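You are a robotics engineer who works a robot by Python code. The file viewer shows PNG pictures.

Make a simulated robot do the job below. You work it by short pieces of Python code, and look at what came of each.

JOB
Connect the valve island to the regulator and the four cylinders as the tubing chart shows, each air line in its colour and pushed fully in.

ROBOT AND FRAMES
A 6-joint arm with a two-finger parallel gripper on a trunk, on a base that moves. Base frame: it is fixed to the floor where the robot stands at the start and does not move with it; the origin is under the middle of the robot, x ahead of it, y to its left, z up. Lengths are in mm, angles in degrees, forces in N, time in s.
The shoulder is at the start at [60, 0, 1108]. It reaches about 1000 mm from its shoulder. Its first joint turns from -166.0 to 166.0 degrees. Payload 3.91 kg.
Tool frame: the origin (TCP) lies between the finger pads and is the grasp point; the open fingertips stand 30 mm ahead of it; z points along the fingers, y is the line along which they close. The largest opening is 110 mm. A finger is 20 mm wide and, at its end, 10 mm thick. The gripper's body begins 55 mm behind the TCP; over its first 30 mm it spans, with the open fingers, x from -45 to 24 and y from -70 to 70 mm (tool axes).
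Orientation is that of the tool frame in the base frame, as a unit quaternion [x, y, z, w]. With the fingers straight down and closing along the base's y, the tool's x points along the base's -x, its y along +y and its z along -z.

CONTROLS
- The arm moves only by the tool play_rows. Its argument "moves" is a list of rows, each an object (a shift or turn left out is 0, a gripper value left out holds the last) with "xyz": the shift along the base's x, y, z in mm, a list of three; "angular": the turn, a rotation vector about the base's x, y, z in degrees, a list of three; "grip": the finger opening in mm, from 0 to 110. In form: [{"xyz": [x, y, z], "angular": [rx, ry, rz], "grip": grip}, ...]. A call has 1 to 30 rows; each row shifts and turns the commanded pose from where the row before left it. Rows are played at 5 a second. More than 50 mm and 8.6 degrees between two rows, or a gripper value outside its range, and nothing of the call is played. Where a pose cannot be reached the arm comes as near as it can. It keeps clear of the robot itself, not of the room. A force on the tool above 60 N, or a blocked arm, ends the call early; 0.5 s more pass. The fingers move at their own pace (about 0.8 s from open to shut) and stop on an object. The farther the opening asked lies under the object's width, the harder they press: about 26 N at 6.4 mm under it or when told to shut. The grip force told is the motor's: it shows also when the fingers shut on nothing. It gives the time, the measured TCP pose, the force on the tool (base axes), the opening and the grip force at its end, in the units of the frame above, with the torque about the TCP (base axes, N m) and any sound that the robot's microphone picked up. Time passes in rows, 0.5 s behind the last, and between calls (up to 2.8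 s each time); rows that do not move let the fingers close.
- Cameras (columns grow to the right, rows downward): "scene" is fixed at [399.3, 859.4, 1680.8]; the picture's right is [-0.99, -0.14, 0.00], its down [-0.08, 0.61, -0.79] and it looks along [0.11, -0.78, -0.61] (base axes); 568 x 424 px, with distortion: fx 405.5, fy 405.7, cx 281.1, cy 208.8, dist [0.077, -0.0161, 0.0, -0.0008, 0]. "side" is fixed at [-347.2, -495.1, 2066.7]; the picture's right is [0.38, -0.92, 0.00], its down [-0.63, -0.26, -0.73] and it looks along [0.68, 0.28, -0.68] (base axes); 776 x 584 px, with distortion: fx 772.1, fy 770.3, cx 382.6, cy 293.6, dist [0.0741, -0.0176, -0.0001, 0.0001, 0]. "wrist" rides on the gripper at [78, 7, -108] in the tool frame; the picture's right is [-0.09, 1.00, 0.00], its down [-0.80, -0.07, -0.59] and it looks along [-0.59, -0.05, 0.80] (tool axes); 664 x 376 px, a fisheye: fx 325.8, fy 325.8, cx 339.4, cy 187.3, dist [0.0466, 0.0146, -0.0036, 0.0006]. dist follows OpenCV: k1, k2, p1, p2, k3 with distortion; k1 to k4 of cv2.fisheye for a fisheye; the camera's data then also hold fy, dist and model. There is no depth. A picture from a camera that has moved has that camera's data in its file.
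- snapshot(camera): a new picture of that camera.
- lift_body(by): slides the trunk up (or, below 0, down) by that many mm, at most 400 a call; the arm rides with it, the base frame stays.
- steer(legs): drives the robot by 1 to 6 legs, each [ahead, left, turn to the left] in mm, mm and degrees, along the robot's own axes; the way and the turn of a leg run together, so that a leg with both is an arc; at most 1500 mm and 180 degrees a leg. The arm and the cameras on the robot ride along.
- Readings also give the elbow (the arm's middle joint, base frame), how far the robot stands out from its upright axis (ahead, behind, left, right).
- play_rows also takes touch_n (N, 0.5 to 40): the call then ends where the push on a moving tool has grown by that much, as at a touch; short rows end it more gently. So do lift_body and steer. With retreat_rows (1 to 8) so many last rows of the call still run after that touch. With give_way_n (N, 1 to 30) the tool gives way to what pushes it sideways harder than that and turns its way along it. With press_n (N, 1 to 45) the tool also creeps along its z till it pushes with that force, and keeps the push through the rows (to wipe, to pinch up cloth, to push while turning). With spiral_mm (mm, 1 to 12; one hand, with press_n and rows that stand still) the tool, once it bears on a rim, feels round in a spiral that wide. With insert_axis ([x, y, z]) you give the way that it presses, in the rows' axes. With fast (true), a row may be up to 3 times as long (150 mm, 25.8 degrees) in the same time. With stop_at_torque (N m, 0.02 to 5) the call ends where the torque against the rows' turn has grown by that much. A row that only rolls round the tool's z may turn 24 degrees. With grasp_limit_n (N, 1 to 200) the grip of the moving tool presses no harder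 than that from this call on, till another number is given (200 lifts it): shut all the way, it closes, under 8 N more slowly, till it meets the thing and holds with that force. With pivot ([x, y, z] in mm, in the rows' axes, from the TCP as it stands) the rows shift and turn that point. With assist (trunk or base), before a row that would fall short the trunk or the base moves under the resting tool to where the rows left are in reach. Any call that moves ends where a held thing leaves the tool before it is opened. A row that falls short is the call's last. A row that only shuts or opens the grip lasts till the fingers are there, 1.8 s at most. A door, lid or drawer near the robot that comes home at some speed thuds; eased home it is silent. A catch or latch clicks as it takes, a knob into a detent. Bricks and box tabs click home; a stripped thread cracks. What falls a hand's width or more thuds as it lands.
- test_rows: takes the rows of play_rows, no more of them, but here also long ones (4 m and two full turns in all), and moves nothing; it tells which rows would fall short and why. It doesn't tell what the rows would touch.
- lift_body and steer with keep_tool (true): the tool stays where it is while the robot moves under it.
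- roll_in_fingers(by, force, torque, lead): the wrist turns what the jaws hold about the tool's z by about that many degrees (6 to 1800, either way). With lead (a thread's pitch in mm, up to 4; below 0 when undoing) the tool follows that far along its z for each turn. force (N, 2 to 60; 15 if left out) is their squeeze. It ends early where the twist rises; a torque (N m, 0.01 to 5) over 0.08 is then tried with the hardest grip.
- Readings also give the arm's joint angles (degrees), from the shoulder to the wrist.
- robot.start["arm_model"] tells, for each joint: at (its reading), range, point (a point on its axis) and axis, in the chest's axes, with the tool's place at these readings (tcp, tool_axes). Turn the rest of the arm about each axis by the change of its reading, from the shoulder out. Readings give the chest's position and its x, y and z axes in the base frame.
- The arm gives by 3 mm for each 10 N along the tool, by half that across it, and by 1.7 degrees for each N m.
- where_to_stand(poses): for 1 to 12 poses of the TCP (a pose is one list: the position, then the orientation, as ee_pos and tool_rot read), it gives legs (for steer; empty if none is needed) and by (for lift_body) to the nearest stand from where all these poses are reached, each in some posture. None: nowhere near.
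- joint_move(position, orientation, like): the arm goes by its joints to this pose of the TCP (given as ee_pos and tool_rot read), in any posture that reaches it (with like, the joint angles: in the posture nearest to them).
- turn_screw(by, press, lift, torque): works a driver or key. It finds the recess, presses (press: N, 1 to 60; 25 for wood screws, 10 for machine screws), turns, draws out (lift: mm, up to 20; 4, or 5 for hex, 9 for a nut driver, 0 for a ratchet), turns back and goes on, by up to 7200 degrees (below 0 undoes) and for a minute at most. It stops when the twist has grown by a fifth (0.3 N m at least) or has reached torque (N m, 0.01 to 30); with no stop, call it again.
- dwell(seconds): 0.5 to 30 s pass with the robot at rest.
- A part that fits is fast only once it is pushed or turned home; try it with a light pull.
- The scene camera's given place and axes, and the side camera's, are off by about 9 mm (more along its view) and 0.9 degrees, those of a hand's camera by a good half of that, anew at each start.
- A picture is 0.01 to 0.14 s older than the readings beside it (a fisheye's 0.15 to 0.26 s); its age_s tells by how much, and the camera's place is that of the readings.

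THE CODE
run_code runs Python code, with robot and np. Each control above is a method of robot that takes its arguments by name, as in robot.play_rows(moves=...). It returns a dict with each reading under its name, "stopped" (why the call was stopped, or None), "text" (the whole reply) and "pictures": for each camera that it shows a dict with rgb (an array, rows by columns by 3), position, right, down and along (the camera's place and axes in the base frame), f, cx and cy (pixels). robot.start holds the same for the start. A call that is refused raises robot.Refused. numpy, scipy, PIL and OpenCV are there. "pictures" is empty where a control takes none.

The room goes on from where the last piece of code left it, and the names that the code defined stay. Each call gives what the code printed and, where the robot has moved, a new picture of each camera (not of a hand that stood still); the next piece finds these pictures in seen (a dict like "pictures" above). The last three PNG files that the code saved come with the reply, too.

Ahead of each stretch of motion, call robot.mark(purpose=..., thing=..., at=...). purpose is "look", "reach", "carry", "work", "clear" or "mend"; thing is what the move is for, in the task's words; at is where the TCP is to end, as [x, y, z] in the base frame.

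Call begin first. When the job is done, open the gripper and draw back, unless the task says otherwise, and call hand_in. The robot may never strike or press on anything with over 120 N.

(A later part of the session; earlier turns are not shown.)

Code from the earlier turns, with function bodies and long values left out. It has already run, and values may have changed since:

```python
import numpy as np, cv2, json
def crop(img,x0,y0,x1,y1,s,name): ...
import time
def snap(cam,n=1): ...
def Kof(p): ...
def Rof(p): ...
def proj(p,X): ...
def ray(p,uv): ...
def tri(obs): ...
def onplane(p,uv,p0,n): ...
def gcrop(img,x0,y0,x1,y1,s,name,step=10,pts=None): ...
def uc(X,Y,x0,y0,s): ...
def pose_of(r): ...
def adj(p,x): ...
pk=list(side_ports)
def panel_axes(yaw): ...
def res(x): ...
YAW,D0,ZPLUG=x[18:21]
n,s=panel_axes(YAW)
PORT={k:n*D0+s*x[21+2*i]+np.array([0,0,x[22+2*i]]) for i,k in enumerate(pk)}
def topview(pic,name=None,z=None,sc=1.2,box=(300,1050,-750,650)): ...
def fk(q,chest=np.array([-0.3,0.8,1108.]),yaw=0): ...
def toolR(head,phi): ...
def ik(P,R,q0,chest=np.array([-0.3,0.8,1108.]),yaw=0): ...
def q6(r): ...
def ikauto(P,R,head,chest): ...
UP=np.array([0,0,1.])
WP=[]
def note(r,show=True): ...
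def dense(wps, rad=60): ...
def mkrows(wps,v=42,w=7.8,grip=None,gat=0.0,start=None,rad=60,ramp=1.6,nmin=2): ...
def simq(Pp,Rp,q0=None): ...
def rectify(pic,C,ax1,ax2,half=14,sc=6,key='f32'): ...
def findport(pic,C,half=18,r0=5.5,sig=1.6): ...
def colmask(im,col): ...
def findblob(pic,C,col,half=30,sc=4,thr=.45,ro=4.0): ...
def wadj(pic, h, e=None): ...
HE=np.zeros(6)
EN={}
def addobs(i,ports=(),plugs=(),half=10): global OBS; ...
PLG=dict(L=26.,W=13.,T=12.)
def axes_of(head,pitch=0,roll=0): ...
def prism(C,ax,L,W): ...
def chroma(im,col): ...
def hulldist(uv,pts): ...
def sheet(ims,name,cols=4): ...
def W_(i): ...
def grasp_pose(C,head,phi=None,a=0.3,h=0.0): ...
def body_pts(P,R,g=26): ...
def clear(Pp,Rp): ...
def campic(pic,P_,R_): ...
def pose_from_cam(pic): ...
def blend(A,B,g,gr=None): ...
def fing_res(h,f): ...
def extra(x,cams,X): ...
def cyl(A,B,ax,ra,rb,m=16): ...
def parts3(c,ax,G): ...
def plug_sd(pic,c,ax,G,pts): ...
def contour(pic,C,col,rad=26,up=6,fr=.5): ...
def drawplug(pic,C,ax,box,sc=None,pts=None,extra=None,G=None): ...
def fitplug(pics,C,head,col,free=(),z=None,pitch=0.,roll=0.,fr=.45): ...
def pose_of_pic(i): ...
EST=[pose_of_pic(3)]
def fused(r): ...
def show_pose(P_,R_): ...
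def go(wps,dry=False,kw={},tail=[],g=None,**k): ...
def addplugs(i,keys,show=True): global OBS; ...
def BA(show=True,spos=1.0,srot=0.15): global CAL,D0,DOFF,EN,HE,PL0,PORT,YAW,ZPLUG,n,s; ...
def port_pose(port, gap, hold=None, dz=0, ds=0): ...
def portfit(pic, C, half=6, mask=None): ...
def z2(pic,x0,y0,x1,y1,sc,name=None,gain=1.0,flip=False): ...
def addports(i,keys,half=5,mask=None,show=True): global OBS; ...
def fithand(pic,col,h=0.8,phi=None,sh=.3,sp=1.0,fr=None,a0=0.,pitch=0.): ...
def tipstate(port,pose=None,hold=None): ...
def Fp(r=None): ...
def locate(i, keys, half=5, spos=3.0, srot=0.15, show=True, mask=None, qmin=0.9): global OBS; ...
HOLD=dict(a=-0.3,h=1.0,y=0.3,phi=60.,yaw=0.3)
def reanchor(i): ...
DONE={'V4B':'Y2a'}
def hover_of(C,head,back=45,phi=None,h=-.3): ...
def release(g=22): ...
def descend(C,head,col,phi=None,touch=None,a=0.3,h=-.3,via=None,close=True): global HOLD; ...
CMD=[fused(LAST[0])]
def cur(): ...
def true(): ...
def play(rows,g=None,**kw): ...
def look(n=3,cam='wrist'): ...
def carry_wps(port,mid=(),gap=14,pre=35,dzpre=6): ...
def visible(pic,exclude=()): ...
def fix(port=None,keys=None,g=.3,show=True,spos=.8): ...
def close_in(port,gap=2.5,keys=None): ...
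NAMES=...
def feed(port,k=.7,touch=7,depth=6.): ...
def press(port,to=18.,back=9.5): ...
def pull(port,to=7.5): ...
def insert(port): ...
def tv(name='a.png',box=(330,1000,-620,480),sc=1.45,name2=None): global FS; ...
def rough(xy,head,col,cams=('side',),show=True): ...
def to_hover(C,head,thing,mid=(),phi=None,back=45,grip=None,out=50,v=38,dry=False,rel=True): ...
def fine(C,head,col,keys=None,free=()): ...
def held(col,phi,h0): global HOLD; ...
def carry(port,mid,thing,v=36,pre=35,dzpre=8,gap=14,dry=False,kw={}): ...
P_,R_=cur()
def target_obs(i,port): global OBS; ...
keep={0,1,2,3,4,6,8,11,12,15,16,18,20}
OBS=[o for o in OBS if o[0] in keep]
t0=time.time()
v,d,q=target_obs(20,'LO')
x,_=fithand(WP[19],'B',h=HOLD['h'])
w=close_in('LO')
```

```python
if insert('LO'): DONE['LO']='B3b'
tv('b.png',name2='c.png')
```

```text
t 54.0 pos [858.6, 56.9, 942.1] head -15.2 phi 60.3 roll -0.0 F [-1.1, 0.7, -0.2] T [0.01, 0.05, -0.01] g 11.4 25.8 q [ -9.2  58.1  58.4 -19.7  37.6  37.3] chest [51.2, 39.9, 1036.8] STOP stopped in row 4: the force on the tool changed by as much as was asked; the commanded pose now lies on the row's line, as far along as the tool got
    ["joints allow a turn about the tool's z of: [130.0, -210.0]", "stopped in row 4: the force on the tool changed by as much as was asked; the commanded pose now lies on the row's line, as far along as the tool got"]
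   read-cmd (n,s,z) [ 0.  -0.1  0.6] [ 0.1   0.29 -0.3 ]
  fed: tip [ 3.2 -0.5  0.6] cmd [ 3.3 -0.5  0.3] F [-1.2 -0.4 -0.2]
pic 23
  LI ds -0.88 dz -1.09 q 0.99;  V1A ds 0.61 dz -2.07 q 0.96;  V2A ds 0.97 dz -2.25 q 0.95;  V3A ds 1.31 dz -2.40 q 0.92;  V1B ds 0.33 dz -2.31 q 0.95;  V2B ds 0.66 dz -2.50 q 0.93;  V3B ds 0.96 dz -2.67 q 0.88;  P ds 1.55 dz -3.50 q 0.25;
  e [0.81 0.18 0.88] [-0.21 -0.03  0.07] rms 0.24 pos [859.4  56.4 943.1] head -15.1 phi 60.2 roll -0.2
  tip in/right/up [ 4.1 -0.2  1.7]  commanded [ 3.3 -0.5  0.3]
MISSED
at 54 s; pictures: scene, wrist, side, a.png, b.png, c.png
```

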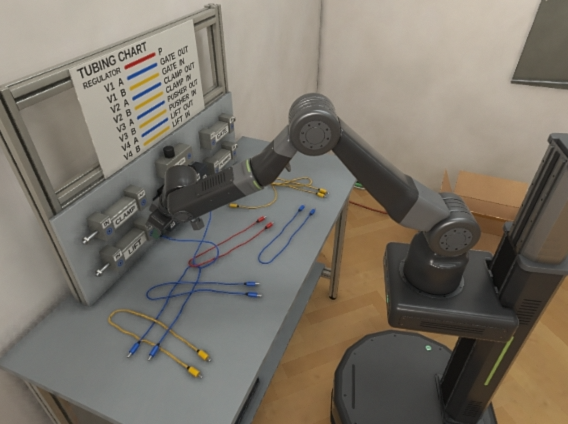

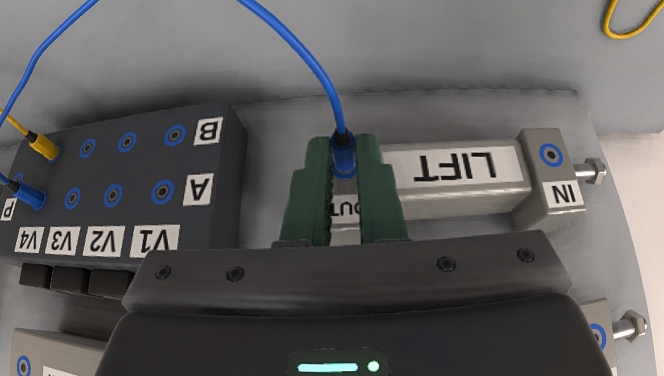

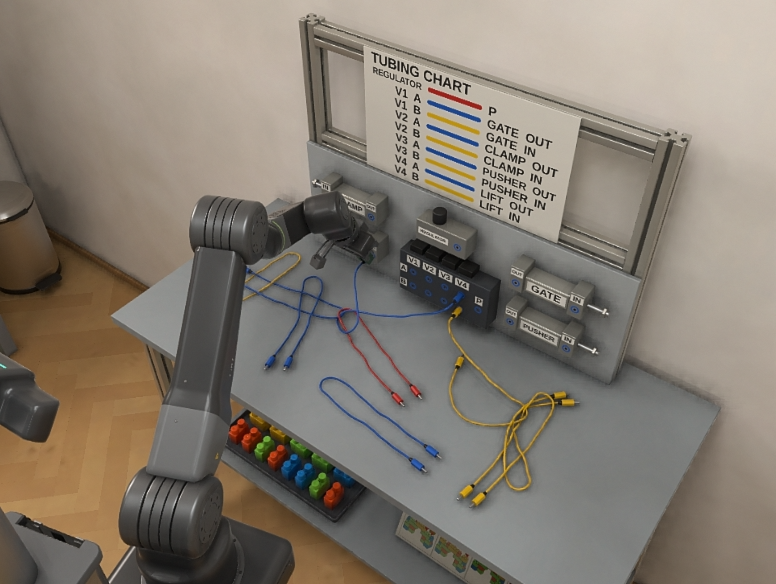

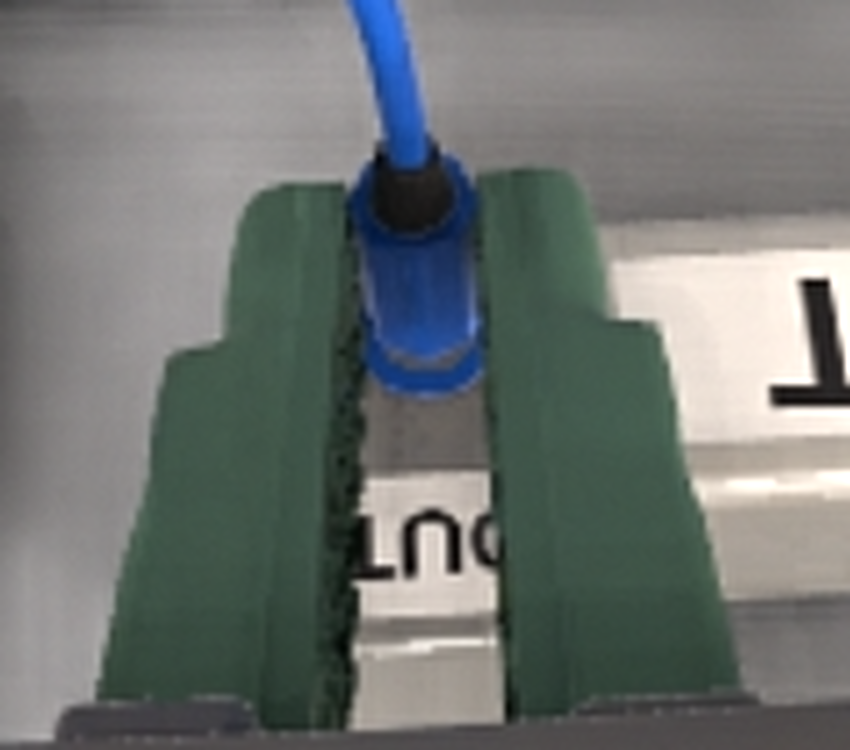

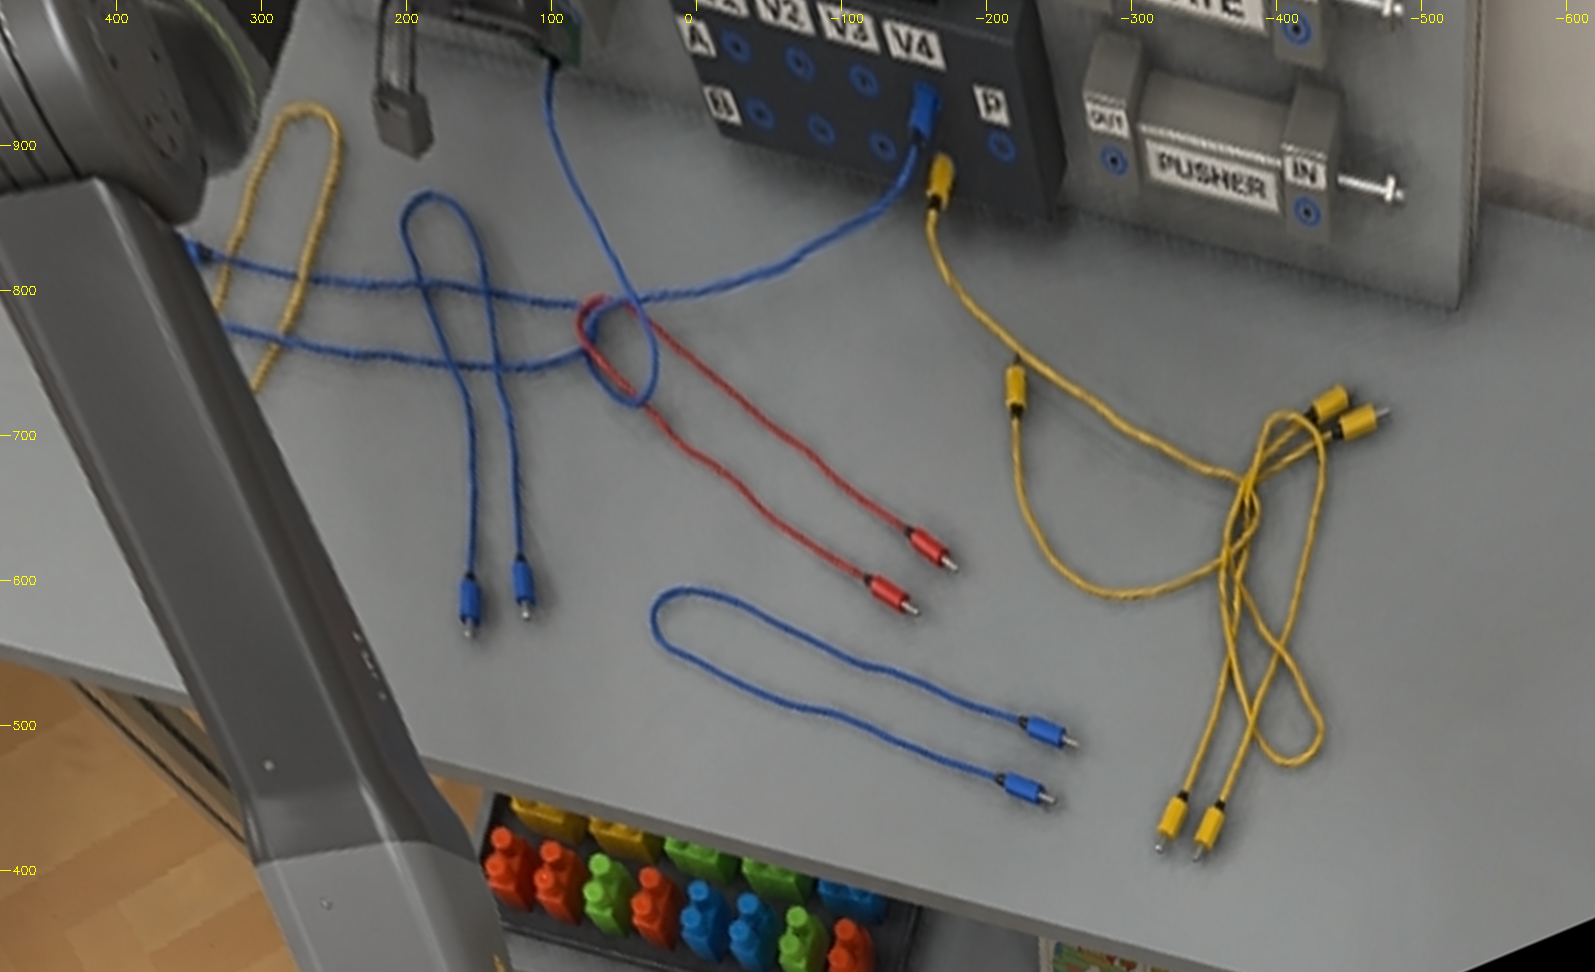

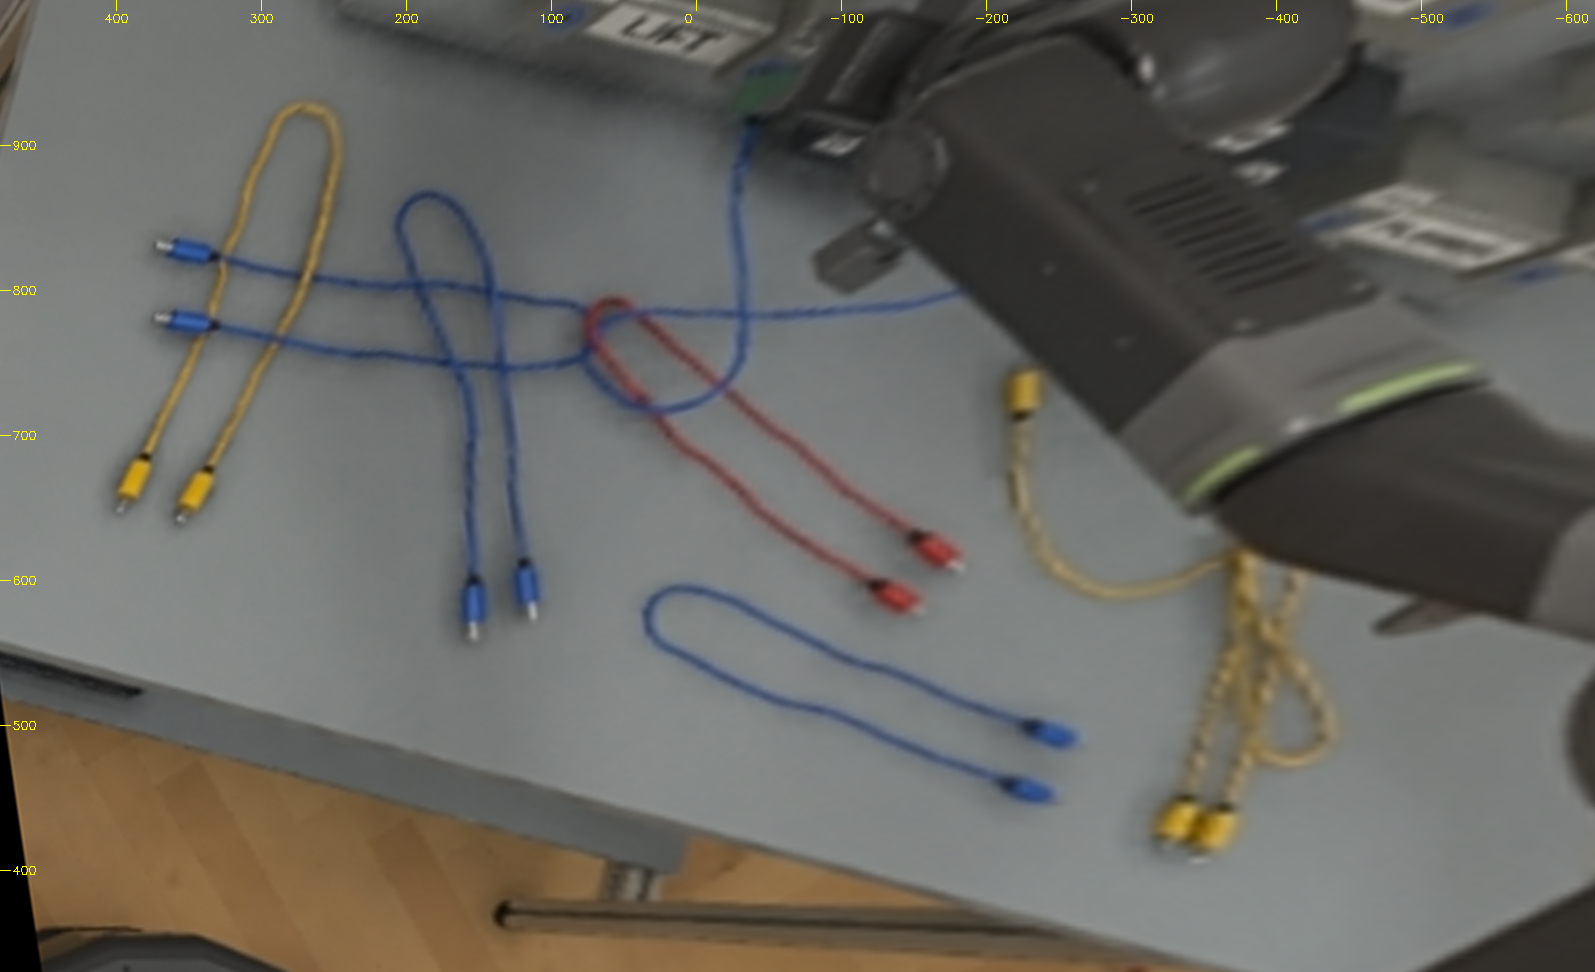

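```python
def finish(port):
    r,heard=press(port)
    if not heard:
        w=look(); fix(port,g=0); z2(w,260,100,430,250,5,'a.png',1.5); print('NO SNAP'); return False
    r=pull(port); ok=Fp()[0]>2.5 and tipstate(port,true())[0]>8.8
    print('HOLDS' if ok else 'CHECK'); return ok
def insert(port):
    r=feed(port,touch=12,depth=7.5)
    if tipstate(port,true())[0]<1.8:
        w=look(); fix(port,g=0); z2(w,260,100,430,250,5,'a.png',1.5)
        if tipstate(port,true())[0]<1.8: print('MISSED'); return False
    return finish(port)
if finish('LO'): DONE['LO']='B3b'
```

```text
t 55.5 pos [867.1, 54.8, 942.2] head -15.2 phi 61.7 roll -0.2 F [-21.0, 4.0, 0.8] T [0.14, 0.61, 0.01] g 11.4 26.6 q [ -8.8  59.7  54.5 -17.4  41.   34.8] chest [48.7, 39.9, 1037.3] STOP None
    ["joints allow a turn about the tool's z of: [130.0, -200.0]", 'heard: snap']
   read-cmd (n,s,z) [-5.9 -0.2  0.6] [ 0.26  1.64 -0.25]
  pressed: tip [11.2 -0.5 -0.2] cmd [18.  -0.5  0.3] F [-21.3   1.5   0.8] ['heard: snap']
t 56.6 pos [865.4, 55.1, 940.8] head -15.1 phi 60.2 roll -0.0 F [2.1, -0.4, -0.1] T [-0.03, -0.04, 0.0] g 11.4 26.0 q [ -9.   58.8  57.1 -19.4  38.   36.7] chest [51.5, 40.9, 1037.2] STOP None
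    ['mean force: [1.78, 0.01, -0.05]', "joints allow a turn about the tool's z of: [130.0, -210.0]"]
   read-cmd (n,s,z) [ 2.8 -0.1 -0.8] [ 0.04  0.13 -0.13]
pic 24
  tip in/right/up [10.7 -0.2  0.3]  commanded [ 8.  -0.5  0.2]
  pulled: F [ 1.7 -0.5 -0. ] []
CHECK
at 57 s; pictures: scene, wrist, side, a.png
```

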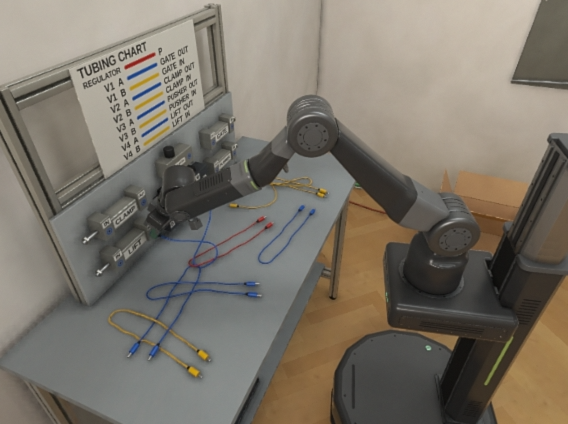

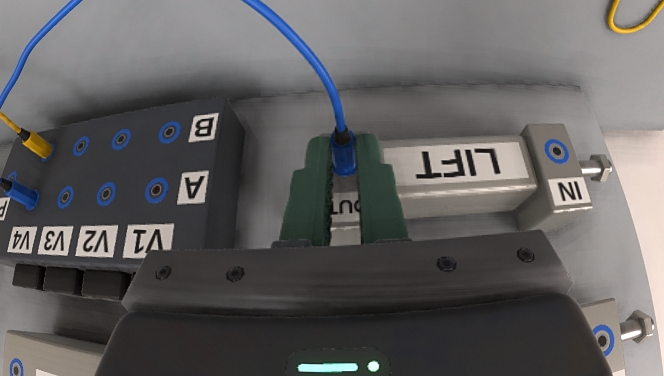

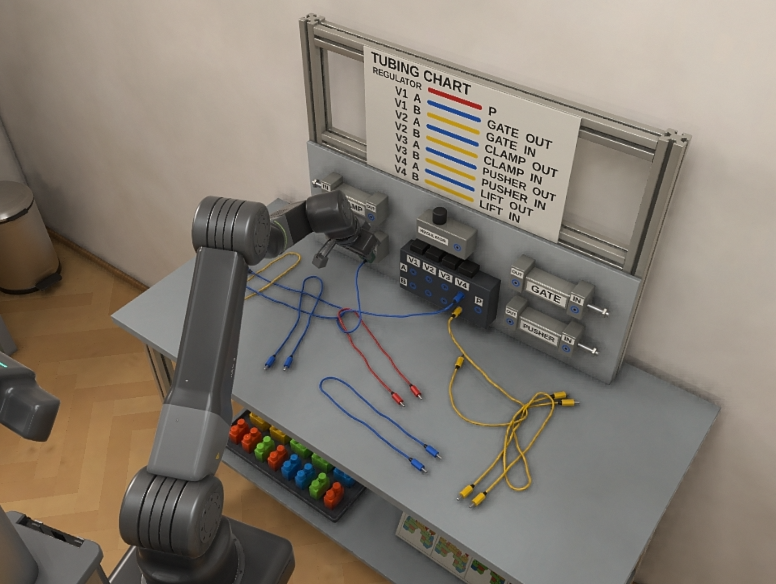

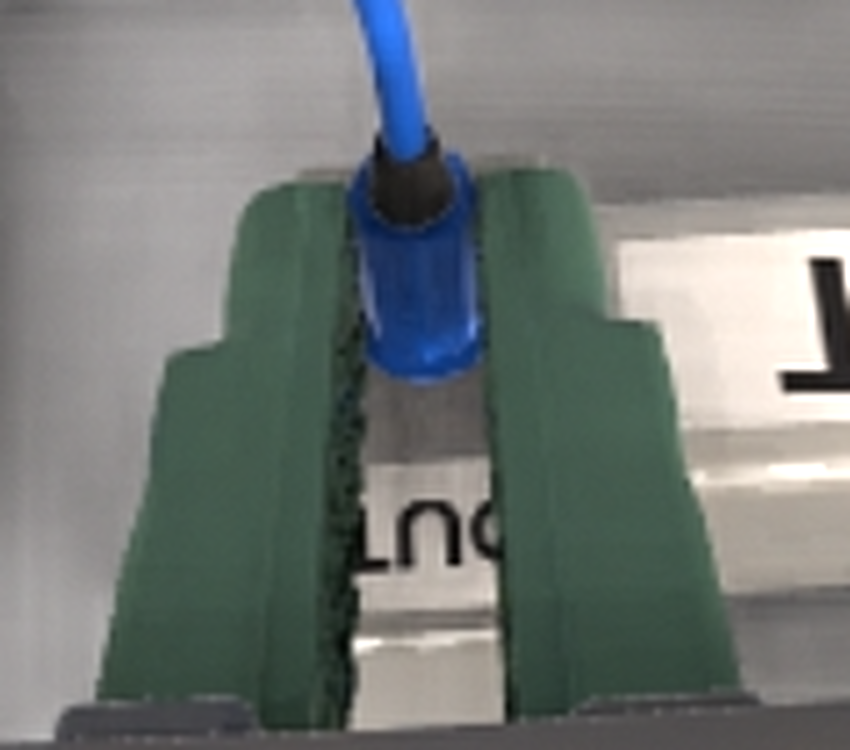

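```python
r=play([{'xyz':(-1.8*n).tolist()},{},{}]); print(Fp(),tipstate('LO',true()))
DONE['LO']='B3b'
def pull(port,Ft=5.5):
    L=-(max(0,-Fp()[0])+Ft)/2.2; m=max(2,int(np.ceil(abs(L)/4)))
    r=play([{'xyz':(L/m*n).tolist()} for _ in range(m)]+[{},{}])
    w=look()
    try: fix(port,g=0,show=False,spos=1.5)
    except Exception as e: print('no fix',e)
    print('  pulled: F',Fp(),[l for l in r['text'].split('\n') if l.startswith('heard')])
    z2(w,260,100,430,250,5,'a.png',1.5); return r
def sd(X): X=np.array(X,float); return np.array([X[:2]@s[:2]-PORT['V1A']@s,D0-X[:2]@n[:2]]).round(0)
def xy(S,d,z=0): return n*(D0-d)+s*(S+PORT['V1A']@s)+UP*(ZPLUG+z)
FS={c:look(6,c) for c in('side','scene')}
fa=rough((720,-437),-60,'Y'); fb=rough((706,-457),-66,'Y'); print(sd(fa['C']),sd(fb['C']))
sheet(fa['ims']+fb['ims'],'b.png')
topview(FS['side'],'a.png',box=(400,800,-520,-180),sc=4)
for phi in(60,52):
  for f in(fa,fb):
    P_,R_=grasp_pose(f['C'],f['head'],phi,a=-1); print(phi,clear([P_],[R_]))
```

```text
t 57.3 pos [865.1, 55.1, 941.2] head -15.0 phi 59.7 roll -0.1 F [8.6, -1.8, -2.0] T [-0.04, -0.15, 0.0] g 11.4 26.1 q [ -9.   58.5  57.7 -19.9  37.3  37.2] chest [52.6, 38.5, 1037.7] STOP None
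    ['mean force: [8.38, -1.03, -2.55]', "joints allow a turn about the tool's z of: [130.0, -210.0]"]
   read-cmd (n,s,z) [ 3.8  0.  -0.3] [-0.17 -0.35 -0.02]
[ 8.4 -1.2 -2.6] [10.2 -0.5  0.2]
rough [ 700.3 -431.5  828.6] -55.2 5.53
rough [ 700.4 -441.7  828.6] -47.6 5.12
[397.  64.] [407.  61.]
60 clear of face plane 36, lowest 1.0 over table
60 clear of face plane 42, lowest 1.0 over table
52 clear of face plane 44, lowest -0.2 over table
52 clear of face plane 43, lowest -0.2 over table
at 57 s; pictures: scene, wrist, side, b.png, a.png
```

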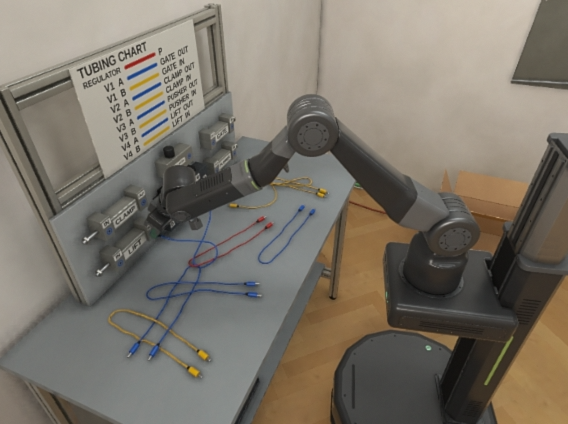

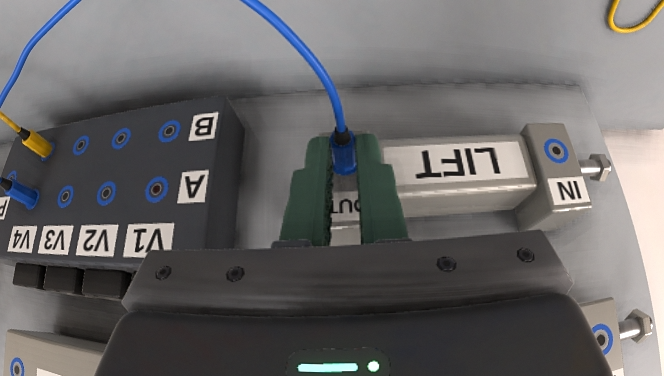

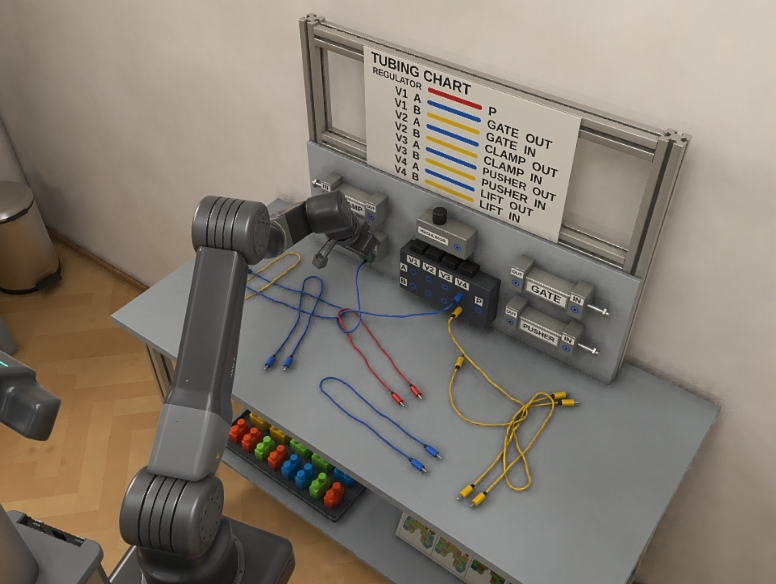

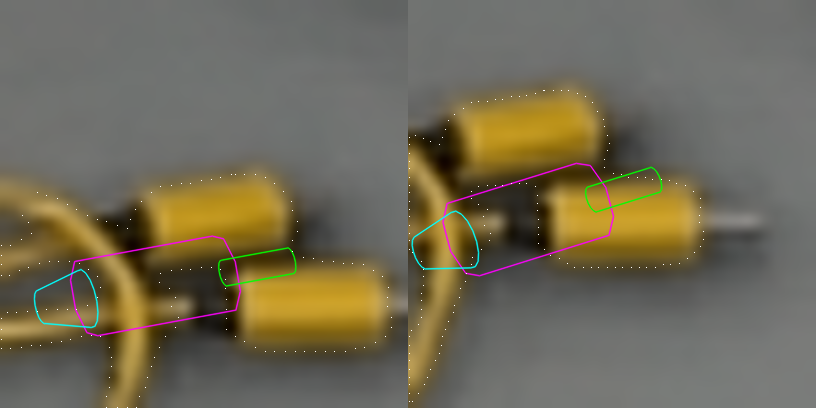

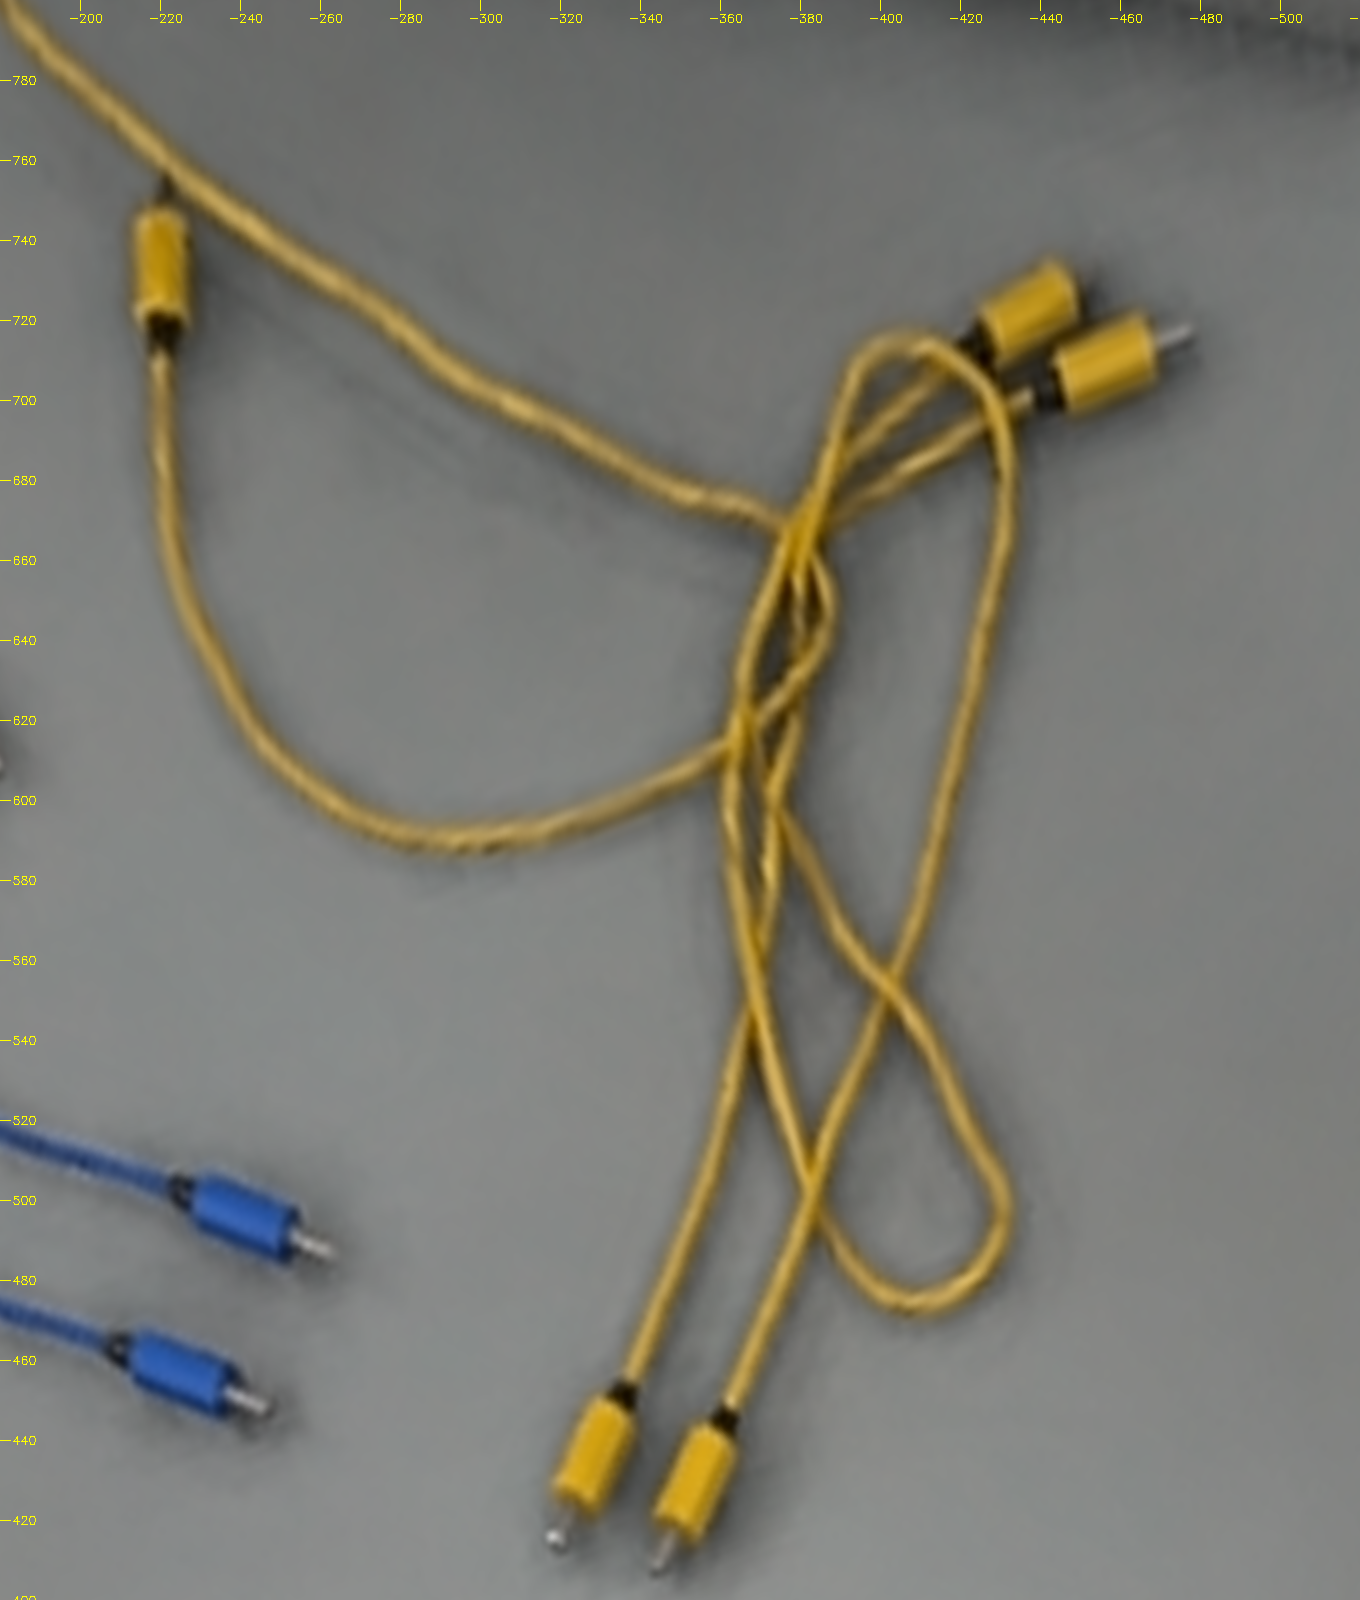

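```python
Ca=np.array([718,-438,ZPLUG]); Cb=np.array([704,-457,ZPLUG]); print(sd(Ca),sd(Cb))
def at(S,d,z,head,phi=60):
    R=toolR(head,phi); return xy(S,d,z)-30*R[:,2],R
mid=[at(-60,85,150,-18)+(50,),at(250,110,135,-45)+(80,)]
w=to_hover(Ca,-56,'yellow air line for PUSHER IN, first end',mid=mid,back=50,grip=16,v=46)
i=len(WP)-1; fix(g=.2)
z2(W_(i),250,40,440,190,8,'a.png',1.2);
```

```text
[399.  45.] [421.  54.]
15 rows; q min [-10.  42.  58. -26.  31.  38.   0.] max [ 29.  60.  82. -20.  38.  47.   0.] end [ 29.  60.  64. -26.  31.  47.   0.] dq [4. 5. 7. 1. 2. 2. 0.] clear of face plane 10, lowest 44.0 over table
released 22.5 [ 0.9 -0.1 -0.5]
t 62.5 pos [699.1, -404.3, 898.7] head -55.9 phi 60.2 roll 0.1 F [1.0, 0.2, 0.7] T [0.0, -0.03, -0.02] g 16.4 0.0 q [ 28.9  60.3  63.  -25.   32.   45.3] chest [51.1, 37.6, 1037.3] STOP None
    ["joints allow a turn about the tool's z of: [120.0, -220.0]"]
   read-cmd (n,s,z) [ 3.  -1.6  1.1] [0.18 0.01 0.14]
pic 25
Traceback (most recent call last):
  File "code47", line 7, in <module>
    i=len(WP)-1; fix(g=.2)
                 ~~~^^^^^^
  File "code36", line 16, in fix
    ims=locate(i,keys,spos=spos,show=show); EST[0]=pose_of_pic(i)
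  File "code27", line 9, in locate
    X=np.array([PORT[k] for k,_ in ob]); UV=np.array([u for _,u in ob]); dist=np.linalg.norm(X-WP[i]['position'],axis=1); sg=np.hypot(.2,.15*326/dist)[:,None]
                                                                                             ~^~~~~~~~~~~~~~~~~~
ValueError: operands could not be broadcast together with shapes (0,) (3,)
at 63 s; pictures: scene, wrist, side
```

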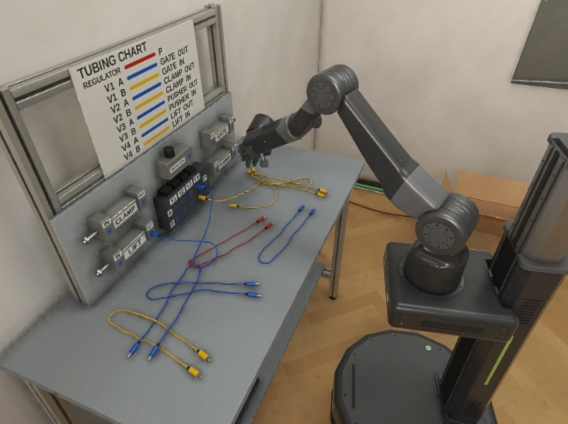

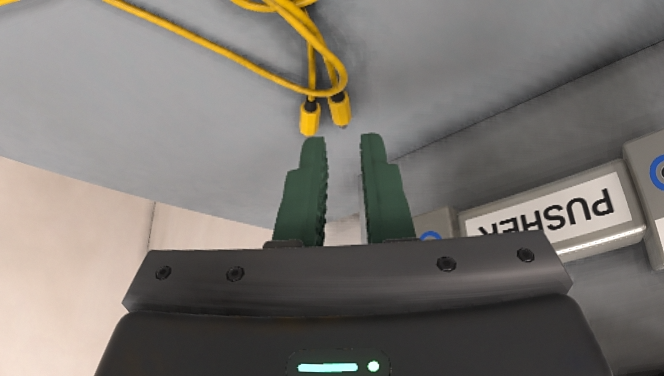

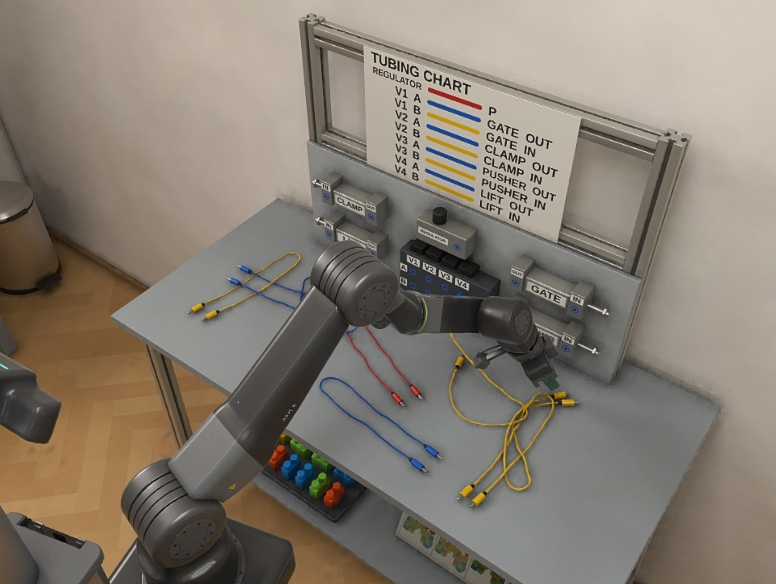

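```python
def fix(port=None,keys=None,g=.3,show=True,spos=.8):
    i=len(WP)-1; keys=keys or visible(W_(i)); ims=[]
    try: ims=locate(i,keys,spos=spos,show=show); EST[0]=pose_of_pic(i)
    except Exception as e: print('  no port seen'); EN.pop(i,None); g=0
    if g: CMD[0]=blend(CMD[0],EST[0],g)
    if port: print('  tip in/right/up',tipstate(port,EST[0]),' commanded',tipstate(port,CMD[0]))
    return ims
def edgefit(pics,C,head,col,free=(),pitch=0.,z=None,search=1.0,G=None):
    # fit by image agreement: colour inside the body's outline against a band outside it
    from scipy.optimize import minimize
    C=np.array(C,float); G=G or PLG; data=[]
    if z is not None: C[2]=z
    for pic in pics:
        uv=proj(pic,C)[0]; k=pic['f']/np.linalg.norm(C-pic['position']); h=int(27*k)+3; H,Wd=pic['rgb'].shape[:2]
        box=(max(0,int(uv[0])-h),max(0,int(uv[1])-h),min(Wd,int(uv[0])+h),min(H,int(uv[1])+h)); x0,y0,x1,y1=box; up=2 if k>1 else 4
        im=cv2.resize(pic.get('f32',pic['rgb'])[y0:y1,x0:x1].astype(np.float32),None,fx=up,fy=up,interpolation=cv2.INTER_CUBIC)
        m=colmask(im,col)/(im.max(-1)+(25 if k>1 else 120)); lo,hi=np.percentile(m,25),np.percentile(m,98); m=np.clip((m-lo)/(hi-lo)/(.85 if k>1 else 1),0,1)
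        ok=~((im[...,1]-np.maximum(im[...,0],im[...,2]))>6)
        U,V=np.meshgrid((np.arange(m.shape[1])+.5)/up-.5+x0,(np.arange(m.shape[0])+.5)/up-.5+y0)
        data.append((pic,np.c_[U[ok],V[ok]],m[ok],k,box))
    free=list(free)
    def un(x):
        d=dict(zip(free,x[3:])); return np.r_[x[:2],d.get('z',C[2])],axes_of(x[2],d.get('p',pitch))
    def cost(x):
        c,ax=un(x); t=0
        for pic,pts,m,k,box in data:
            sdv=plug_sd(pic,c,ax,G,pts); t+=np.sum((.5-m)/(1+np.exp(np.clip(sdv/.45,-30,30))))/k/k
        return t
    ini=dict(z=C[2],p=pitch); x0=np.r_[C[:2],head,[ini[f] for f in free]]
    sim=np.r_[[x0],x0+np.diag(np.r_[1.5,1.5,5,[{'z':1,'p':3}[f] for f in free]]*search)]
    so=minimize(cost,x0,method='Nelder-Mead',options=dict(initial_simplex=sim,xatol=.03,fatol=.05)); c,ax=un(so.x)
    return dict(C=c,head=so.x[2],x=so.x,ax=ax,rms=so.fun,ims=[drawplug(pic,c,ax,box) for pic,_,_,_,box in data])
CMD[0]=blend(CMD[0],true(),.6); w=W_(25); EN.pop(25,None); w=W_(25)
fa=edgefit([w],onplane(w,(340,110),[0,0,ZPLUG],UP)[0],-55,'Y'); fb=edgefit([w],onplane(w,(310,119),[0,0,ZPLUG],UP)[0],-68,'Y')
print(fa['x'].round(1),fb['x'].round(1)); print('b in a frame',((fb['C']-fa['C'])@np.array(fa['ax']).T).round(1))
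ga=edgefit([FS['side']],Ca,-55,'Y'); gb=edgefit([FS['side']],Cb,-68,'Y'); print(ga['x'].round(1),gb['x'].round(1))
sheet(fa['ims']+fb['ims']+ga['ims']+gb['ims'],'b.png')
z2(w,200,0,420,150,7,'a.png',1.2);
```

```text
[ 715.9 -433.5  -52.4] [ 704.2 -452.1  -68.1]
b in a frame [  7.5 -20.7   0. ]
[ 716.6 -436.4  -61.1] [ 706.3 -455.3  -78.3]
at 63 s; pictures: b.png, a.png
```

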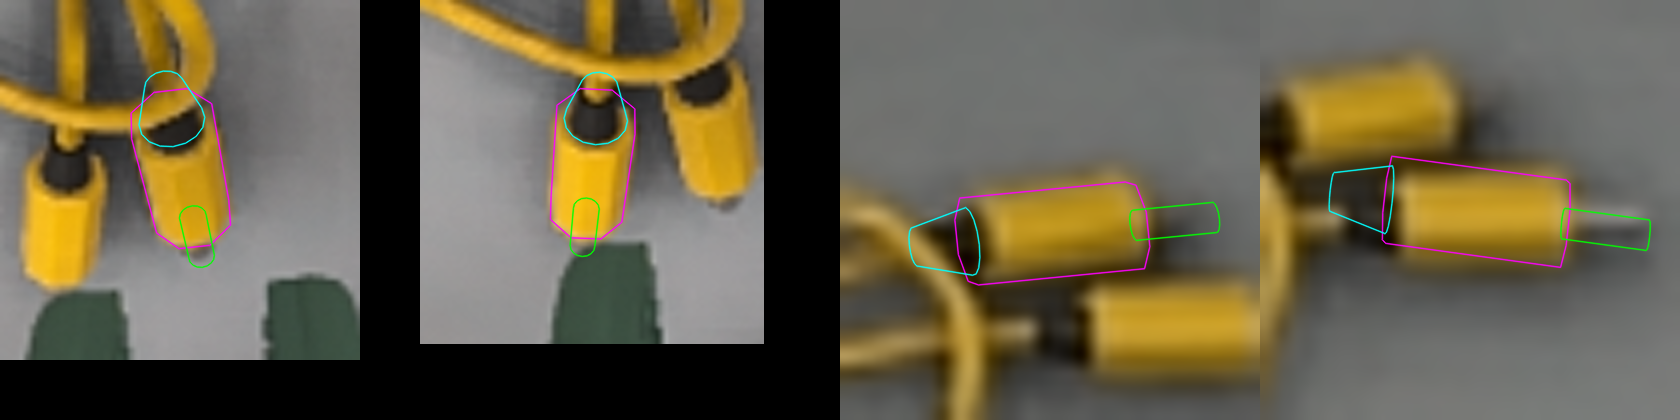

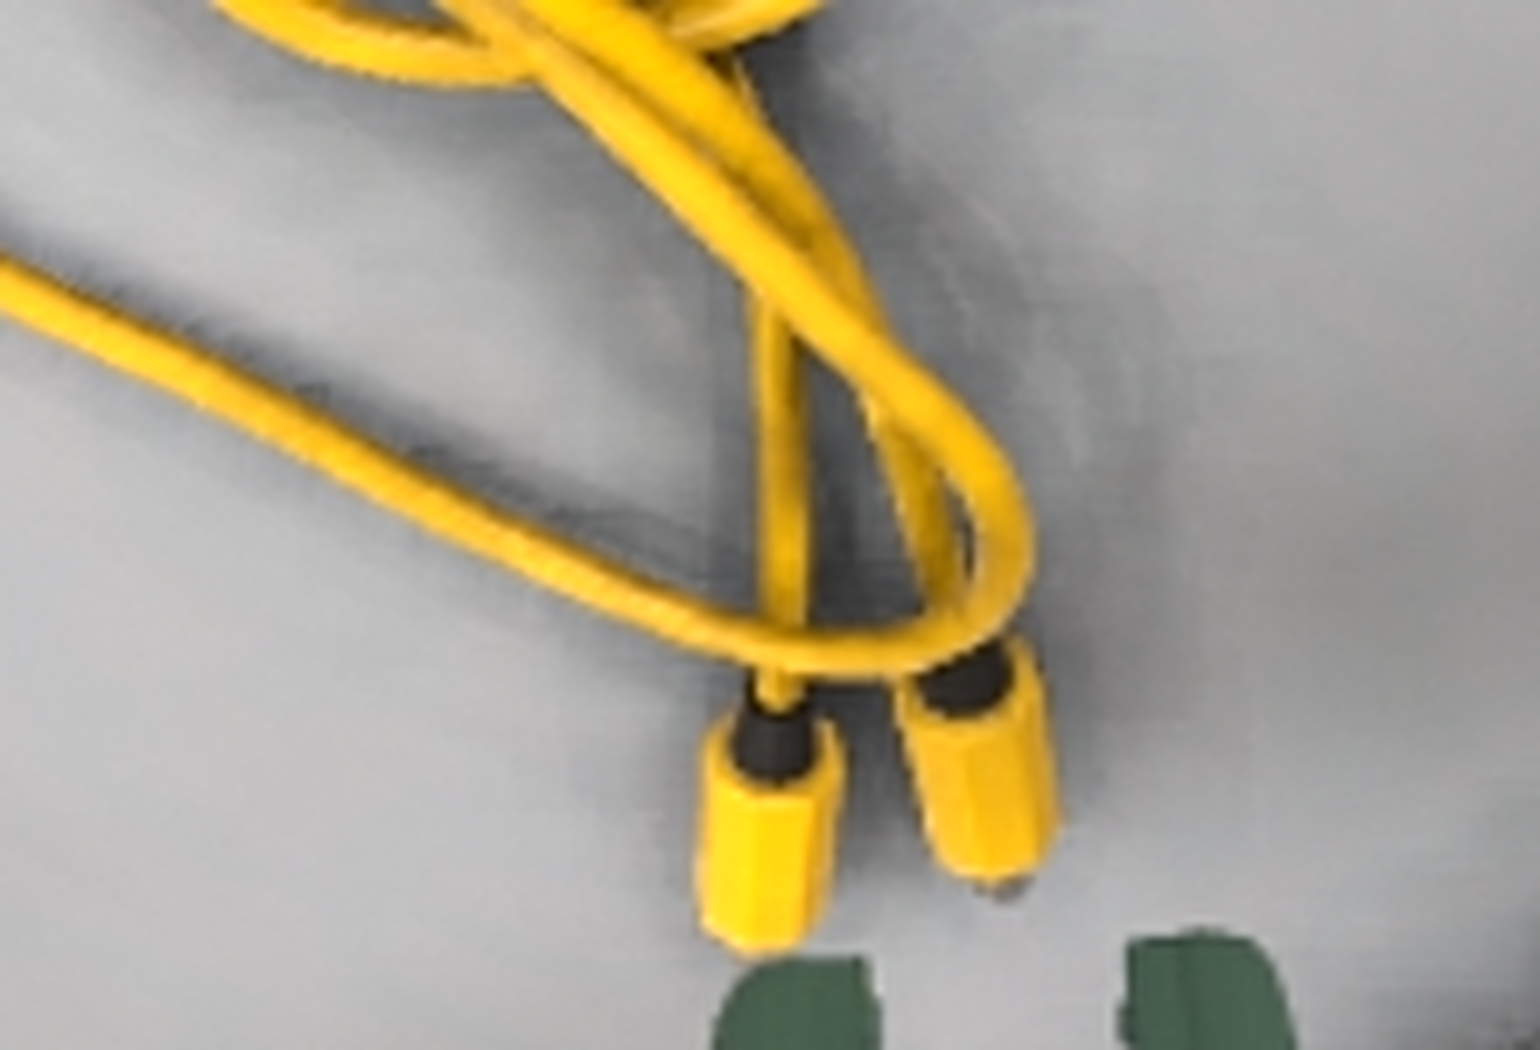

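```python
ha=-53.; u,v,_=axes_of(ha); Ca=fa['C']+0.7*u
P1,Rg=grasp_pose(Ca,ha,a=-1.0,h=8.8)
P2=P1+6*v-0.8*UP; P3=P1+11.5*v-4*UP
print(clear([P3],[Rg]))
r=go([(P1-18*Rg[:,2],Rg,10),(P1,Rg,1.5),(P2,Rg,2),(P3,Rg)],v=5,kw=dict(touch_n=3.5),ramp=1.0)
w=look(); z2(w,250,70,420,200,8,'a.png',1.2);
```

```text
clear of face plane 15, lowest 5.8 over table
t 65.2 pos [715.0, -414.7, 857.9] head -53.3 phi 60.1 roll -0.2 F [0.2, -0.3, 0.3] T [0.03, 0.03, -0.03] g 16.4 0.0 q [ 29.2  65.7  58.7 -24.3  30.1  42.4] chest [51.3, 37.5, 1037.2] STOP None
    ["joints allow a turn about the tool's z of: [130.0, -210.0]"]
   read-cmd (n,s,z) [-0.8  0.6 -1.5] [-0.02  0.2  -0.28]
pic 26
at 65 s; pictures: scene, wrist, side, a.png
```

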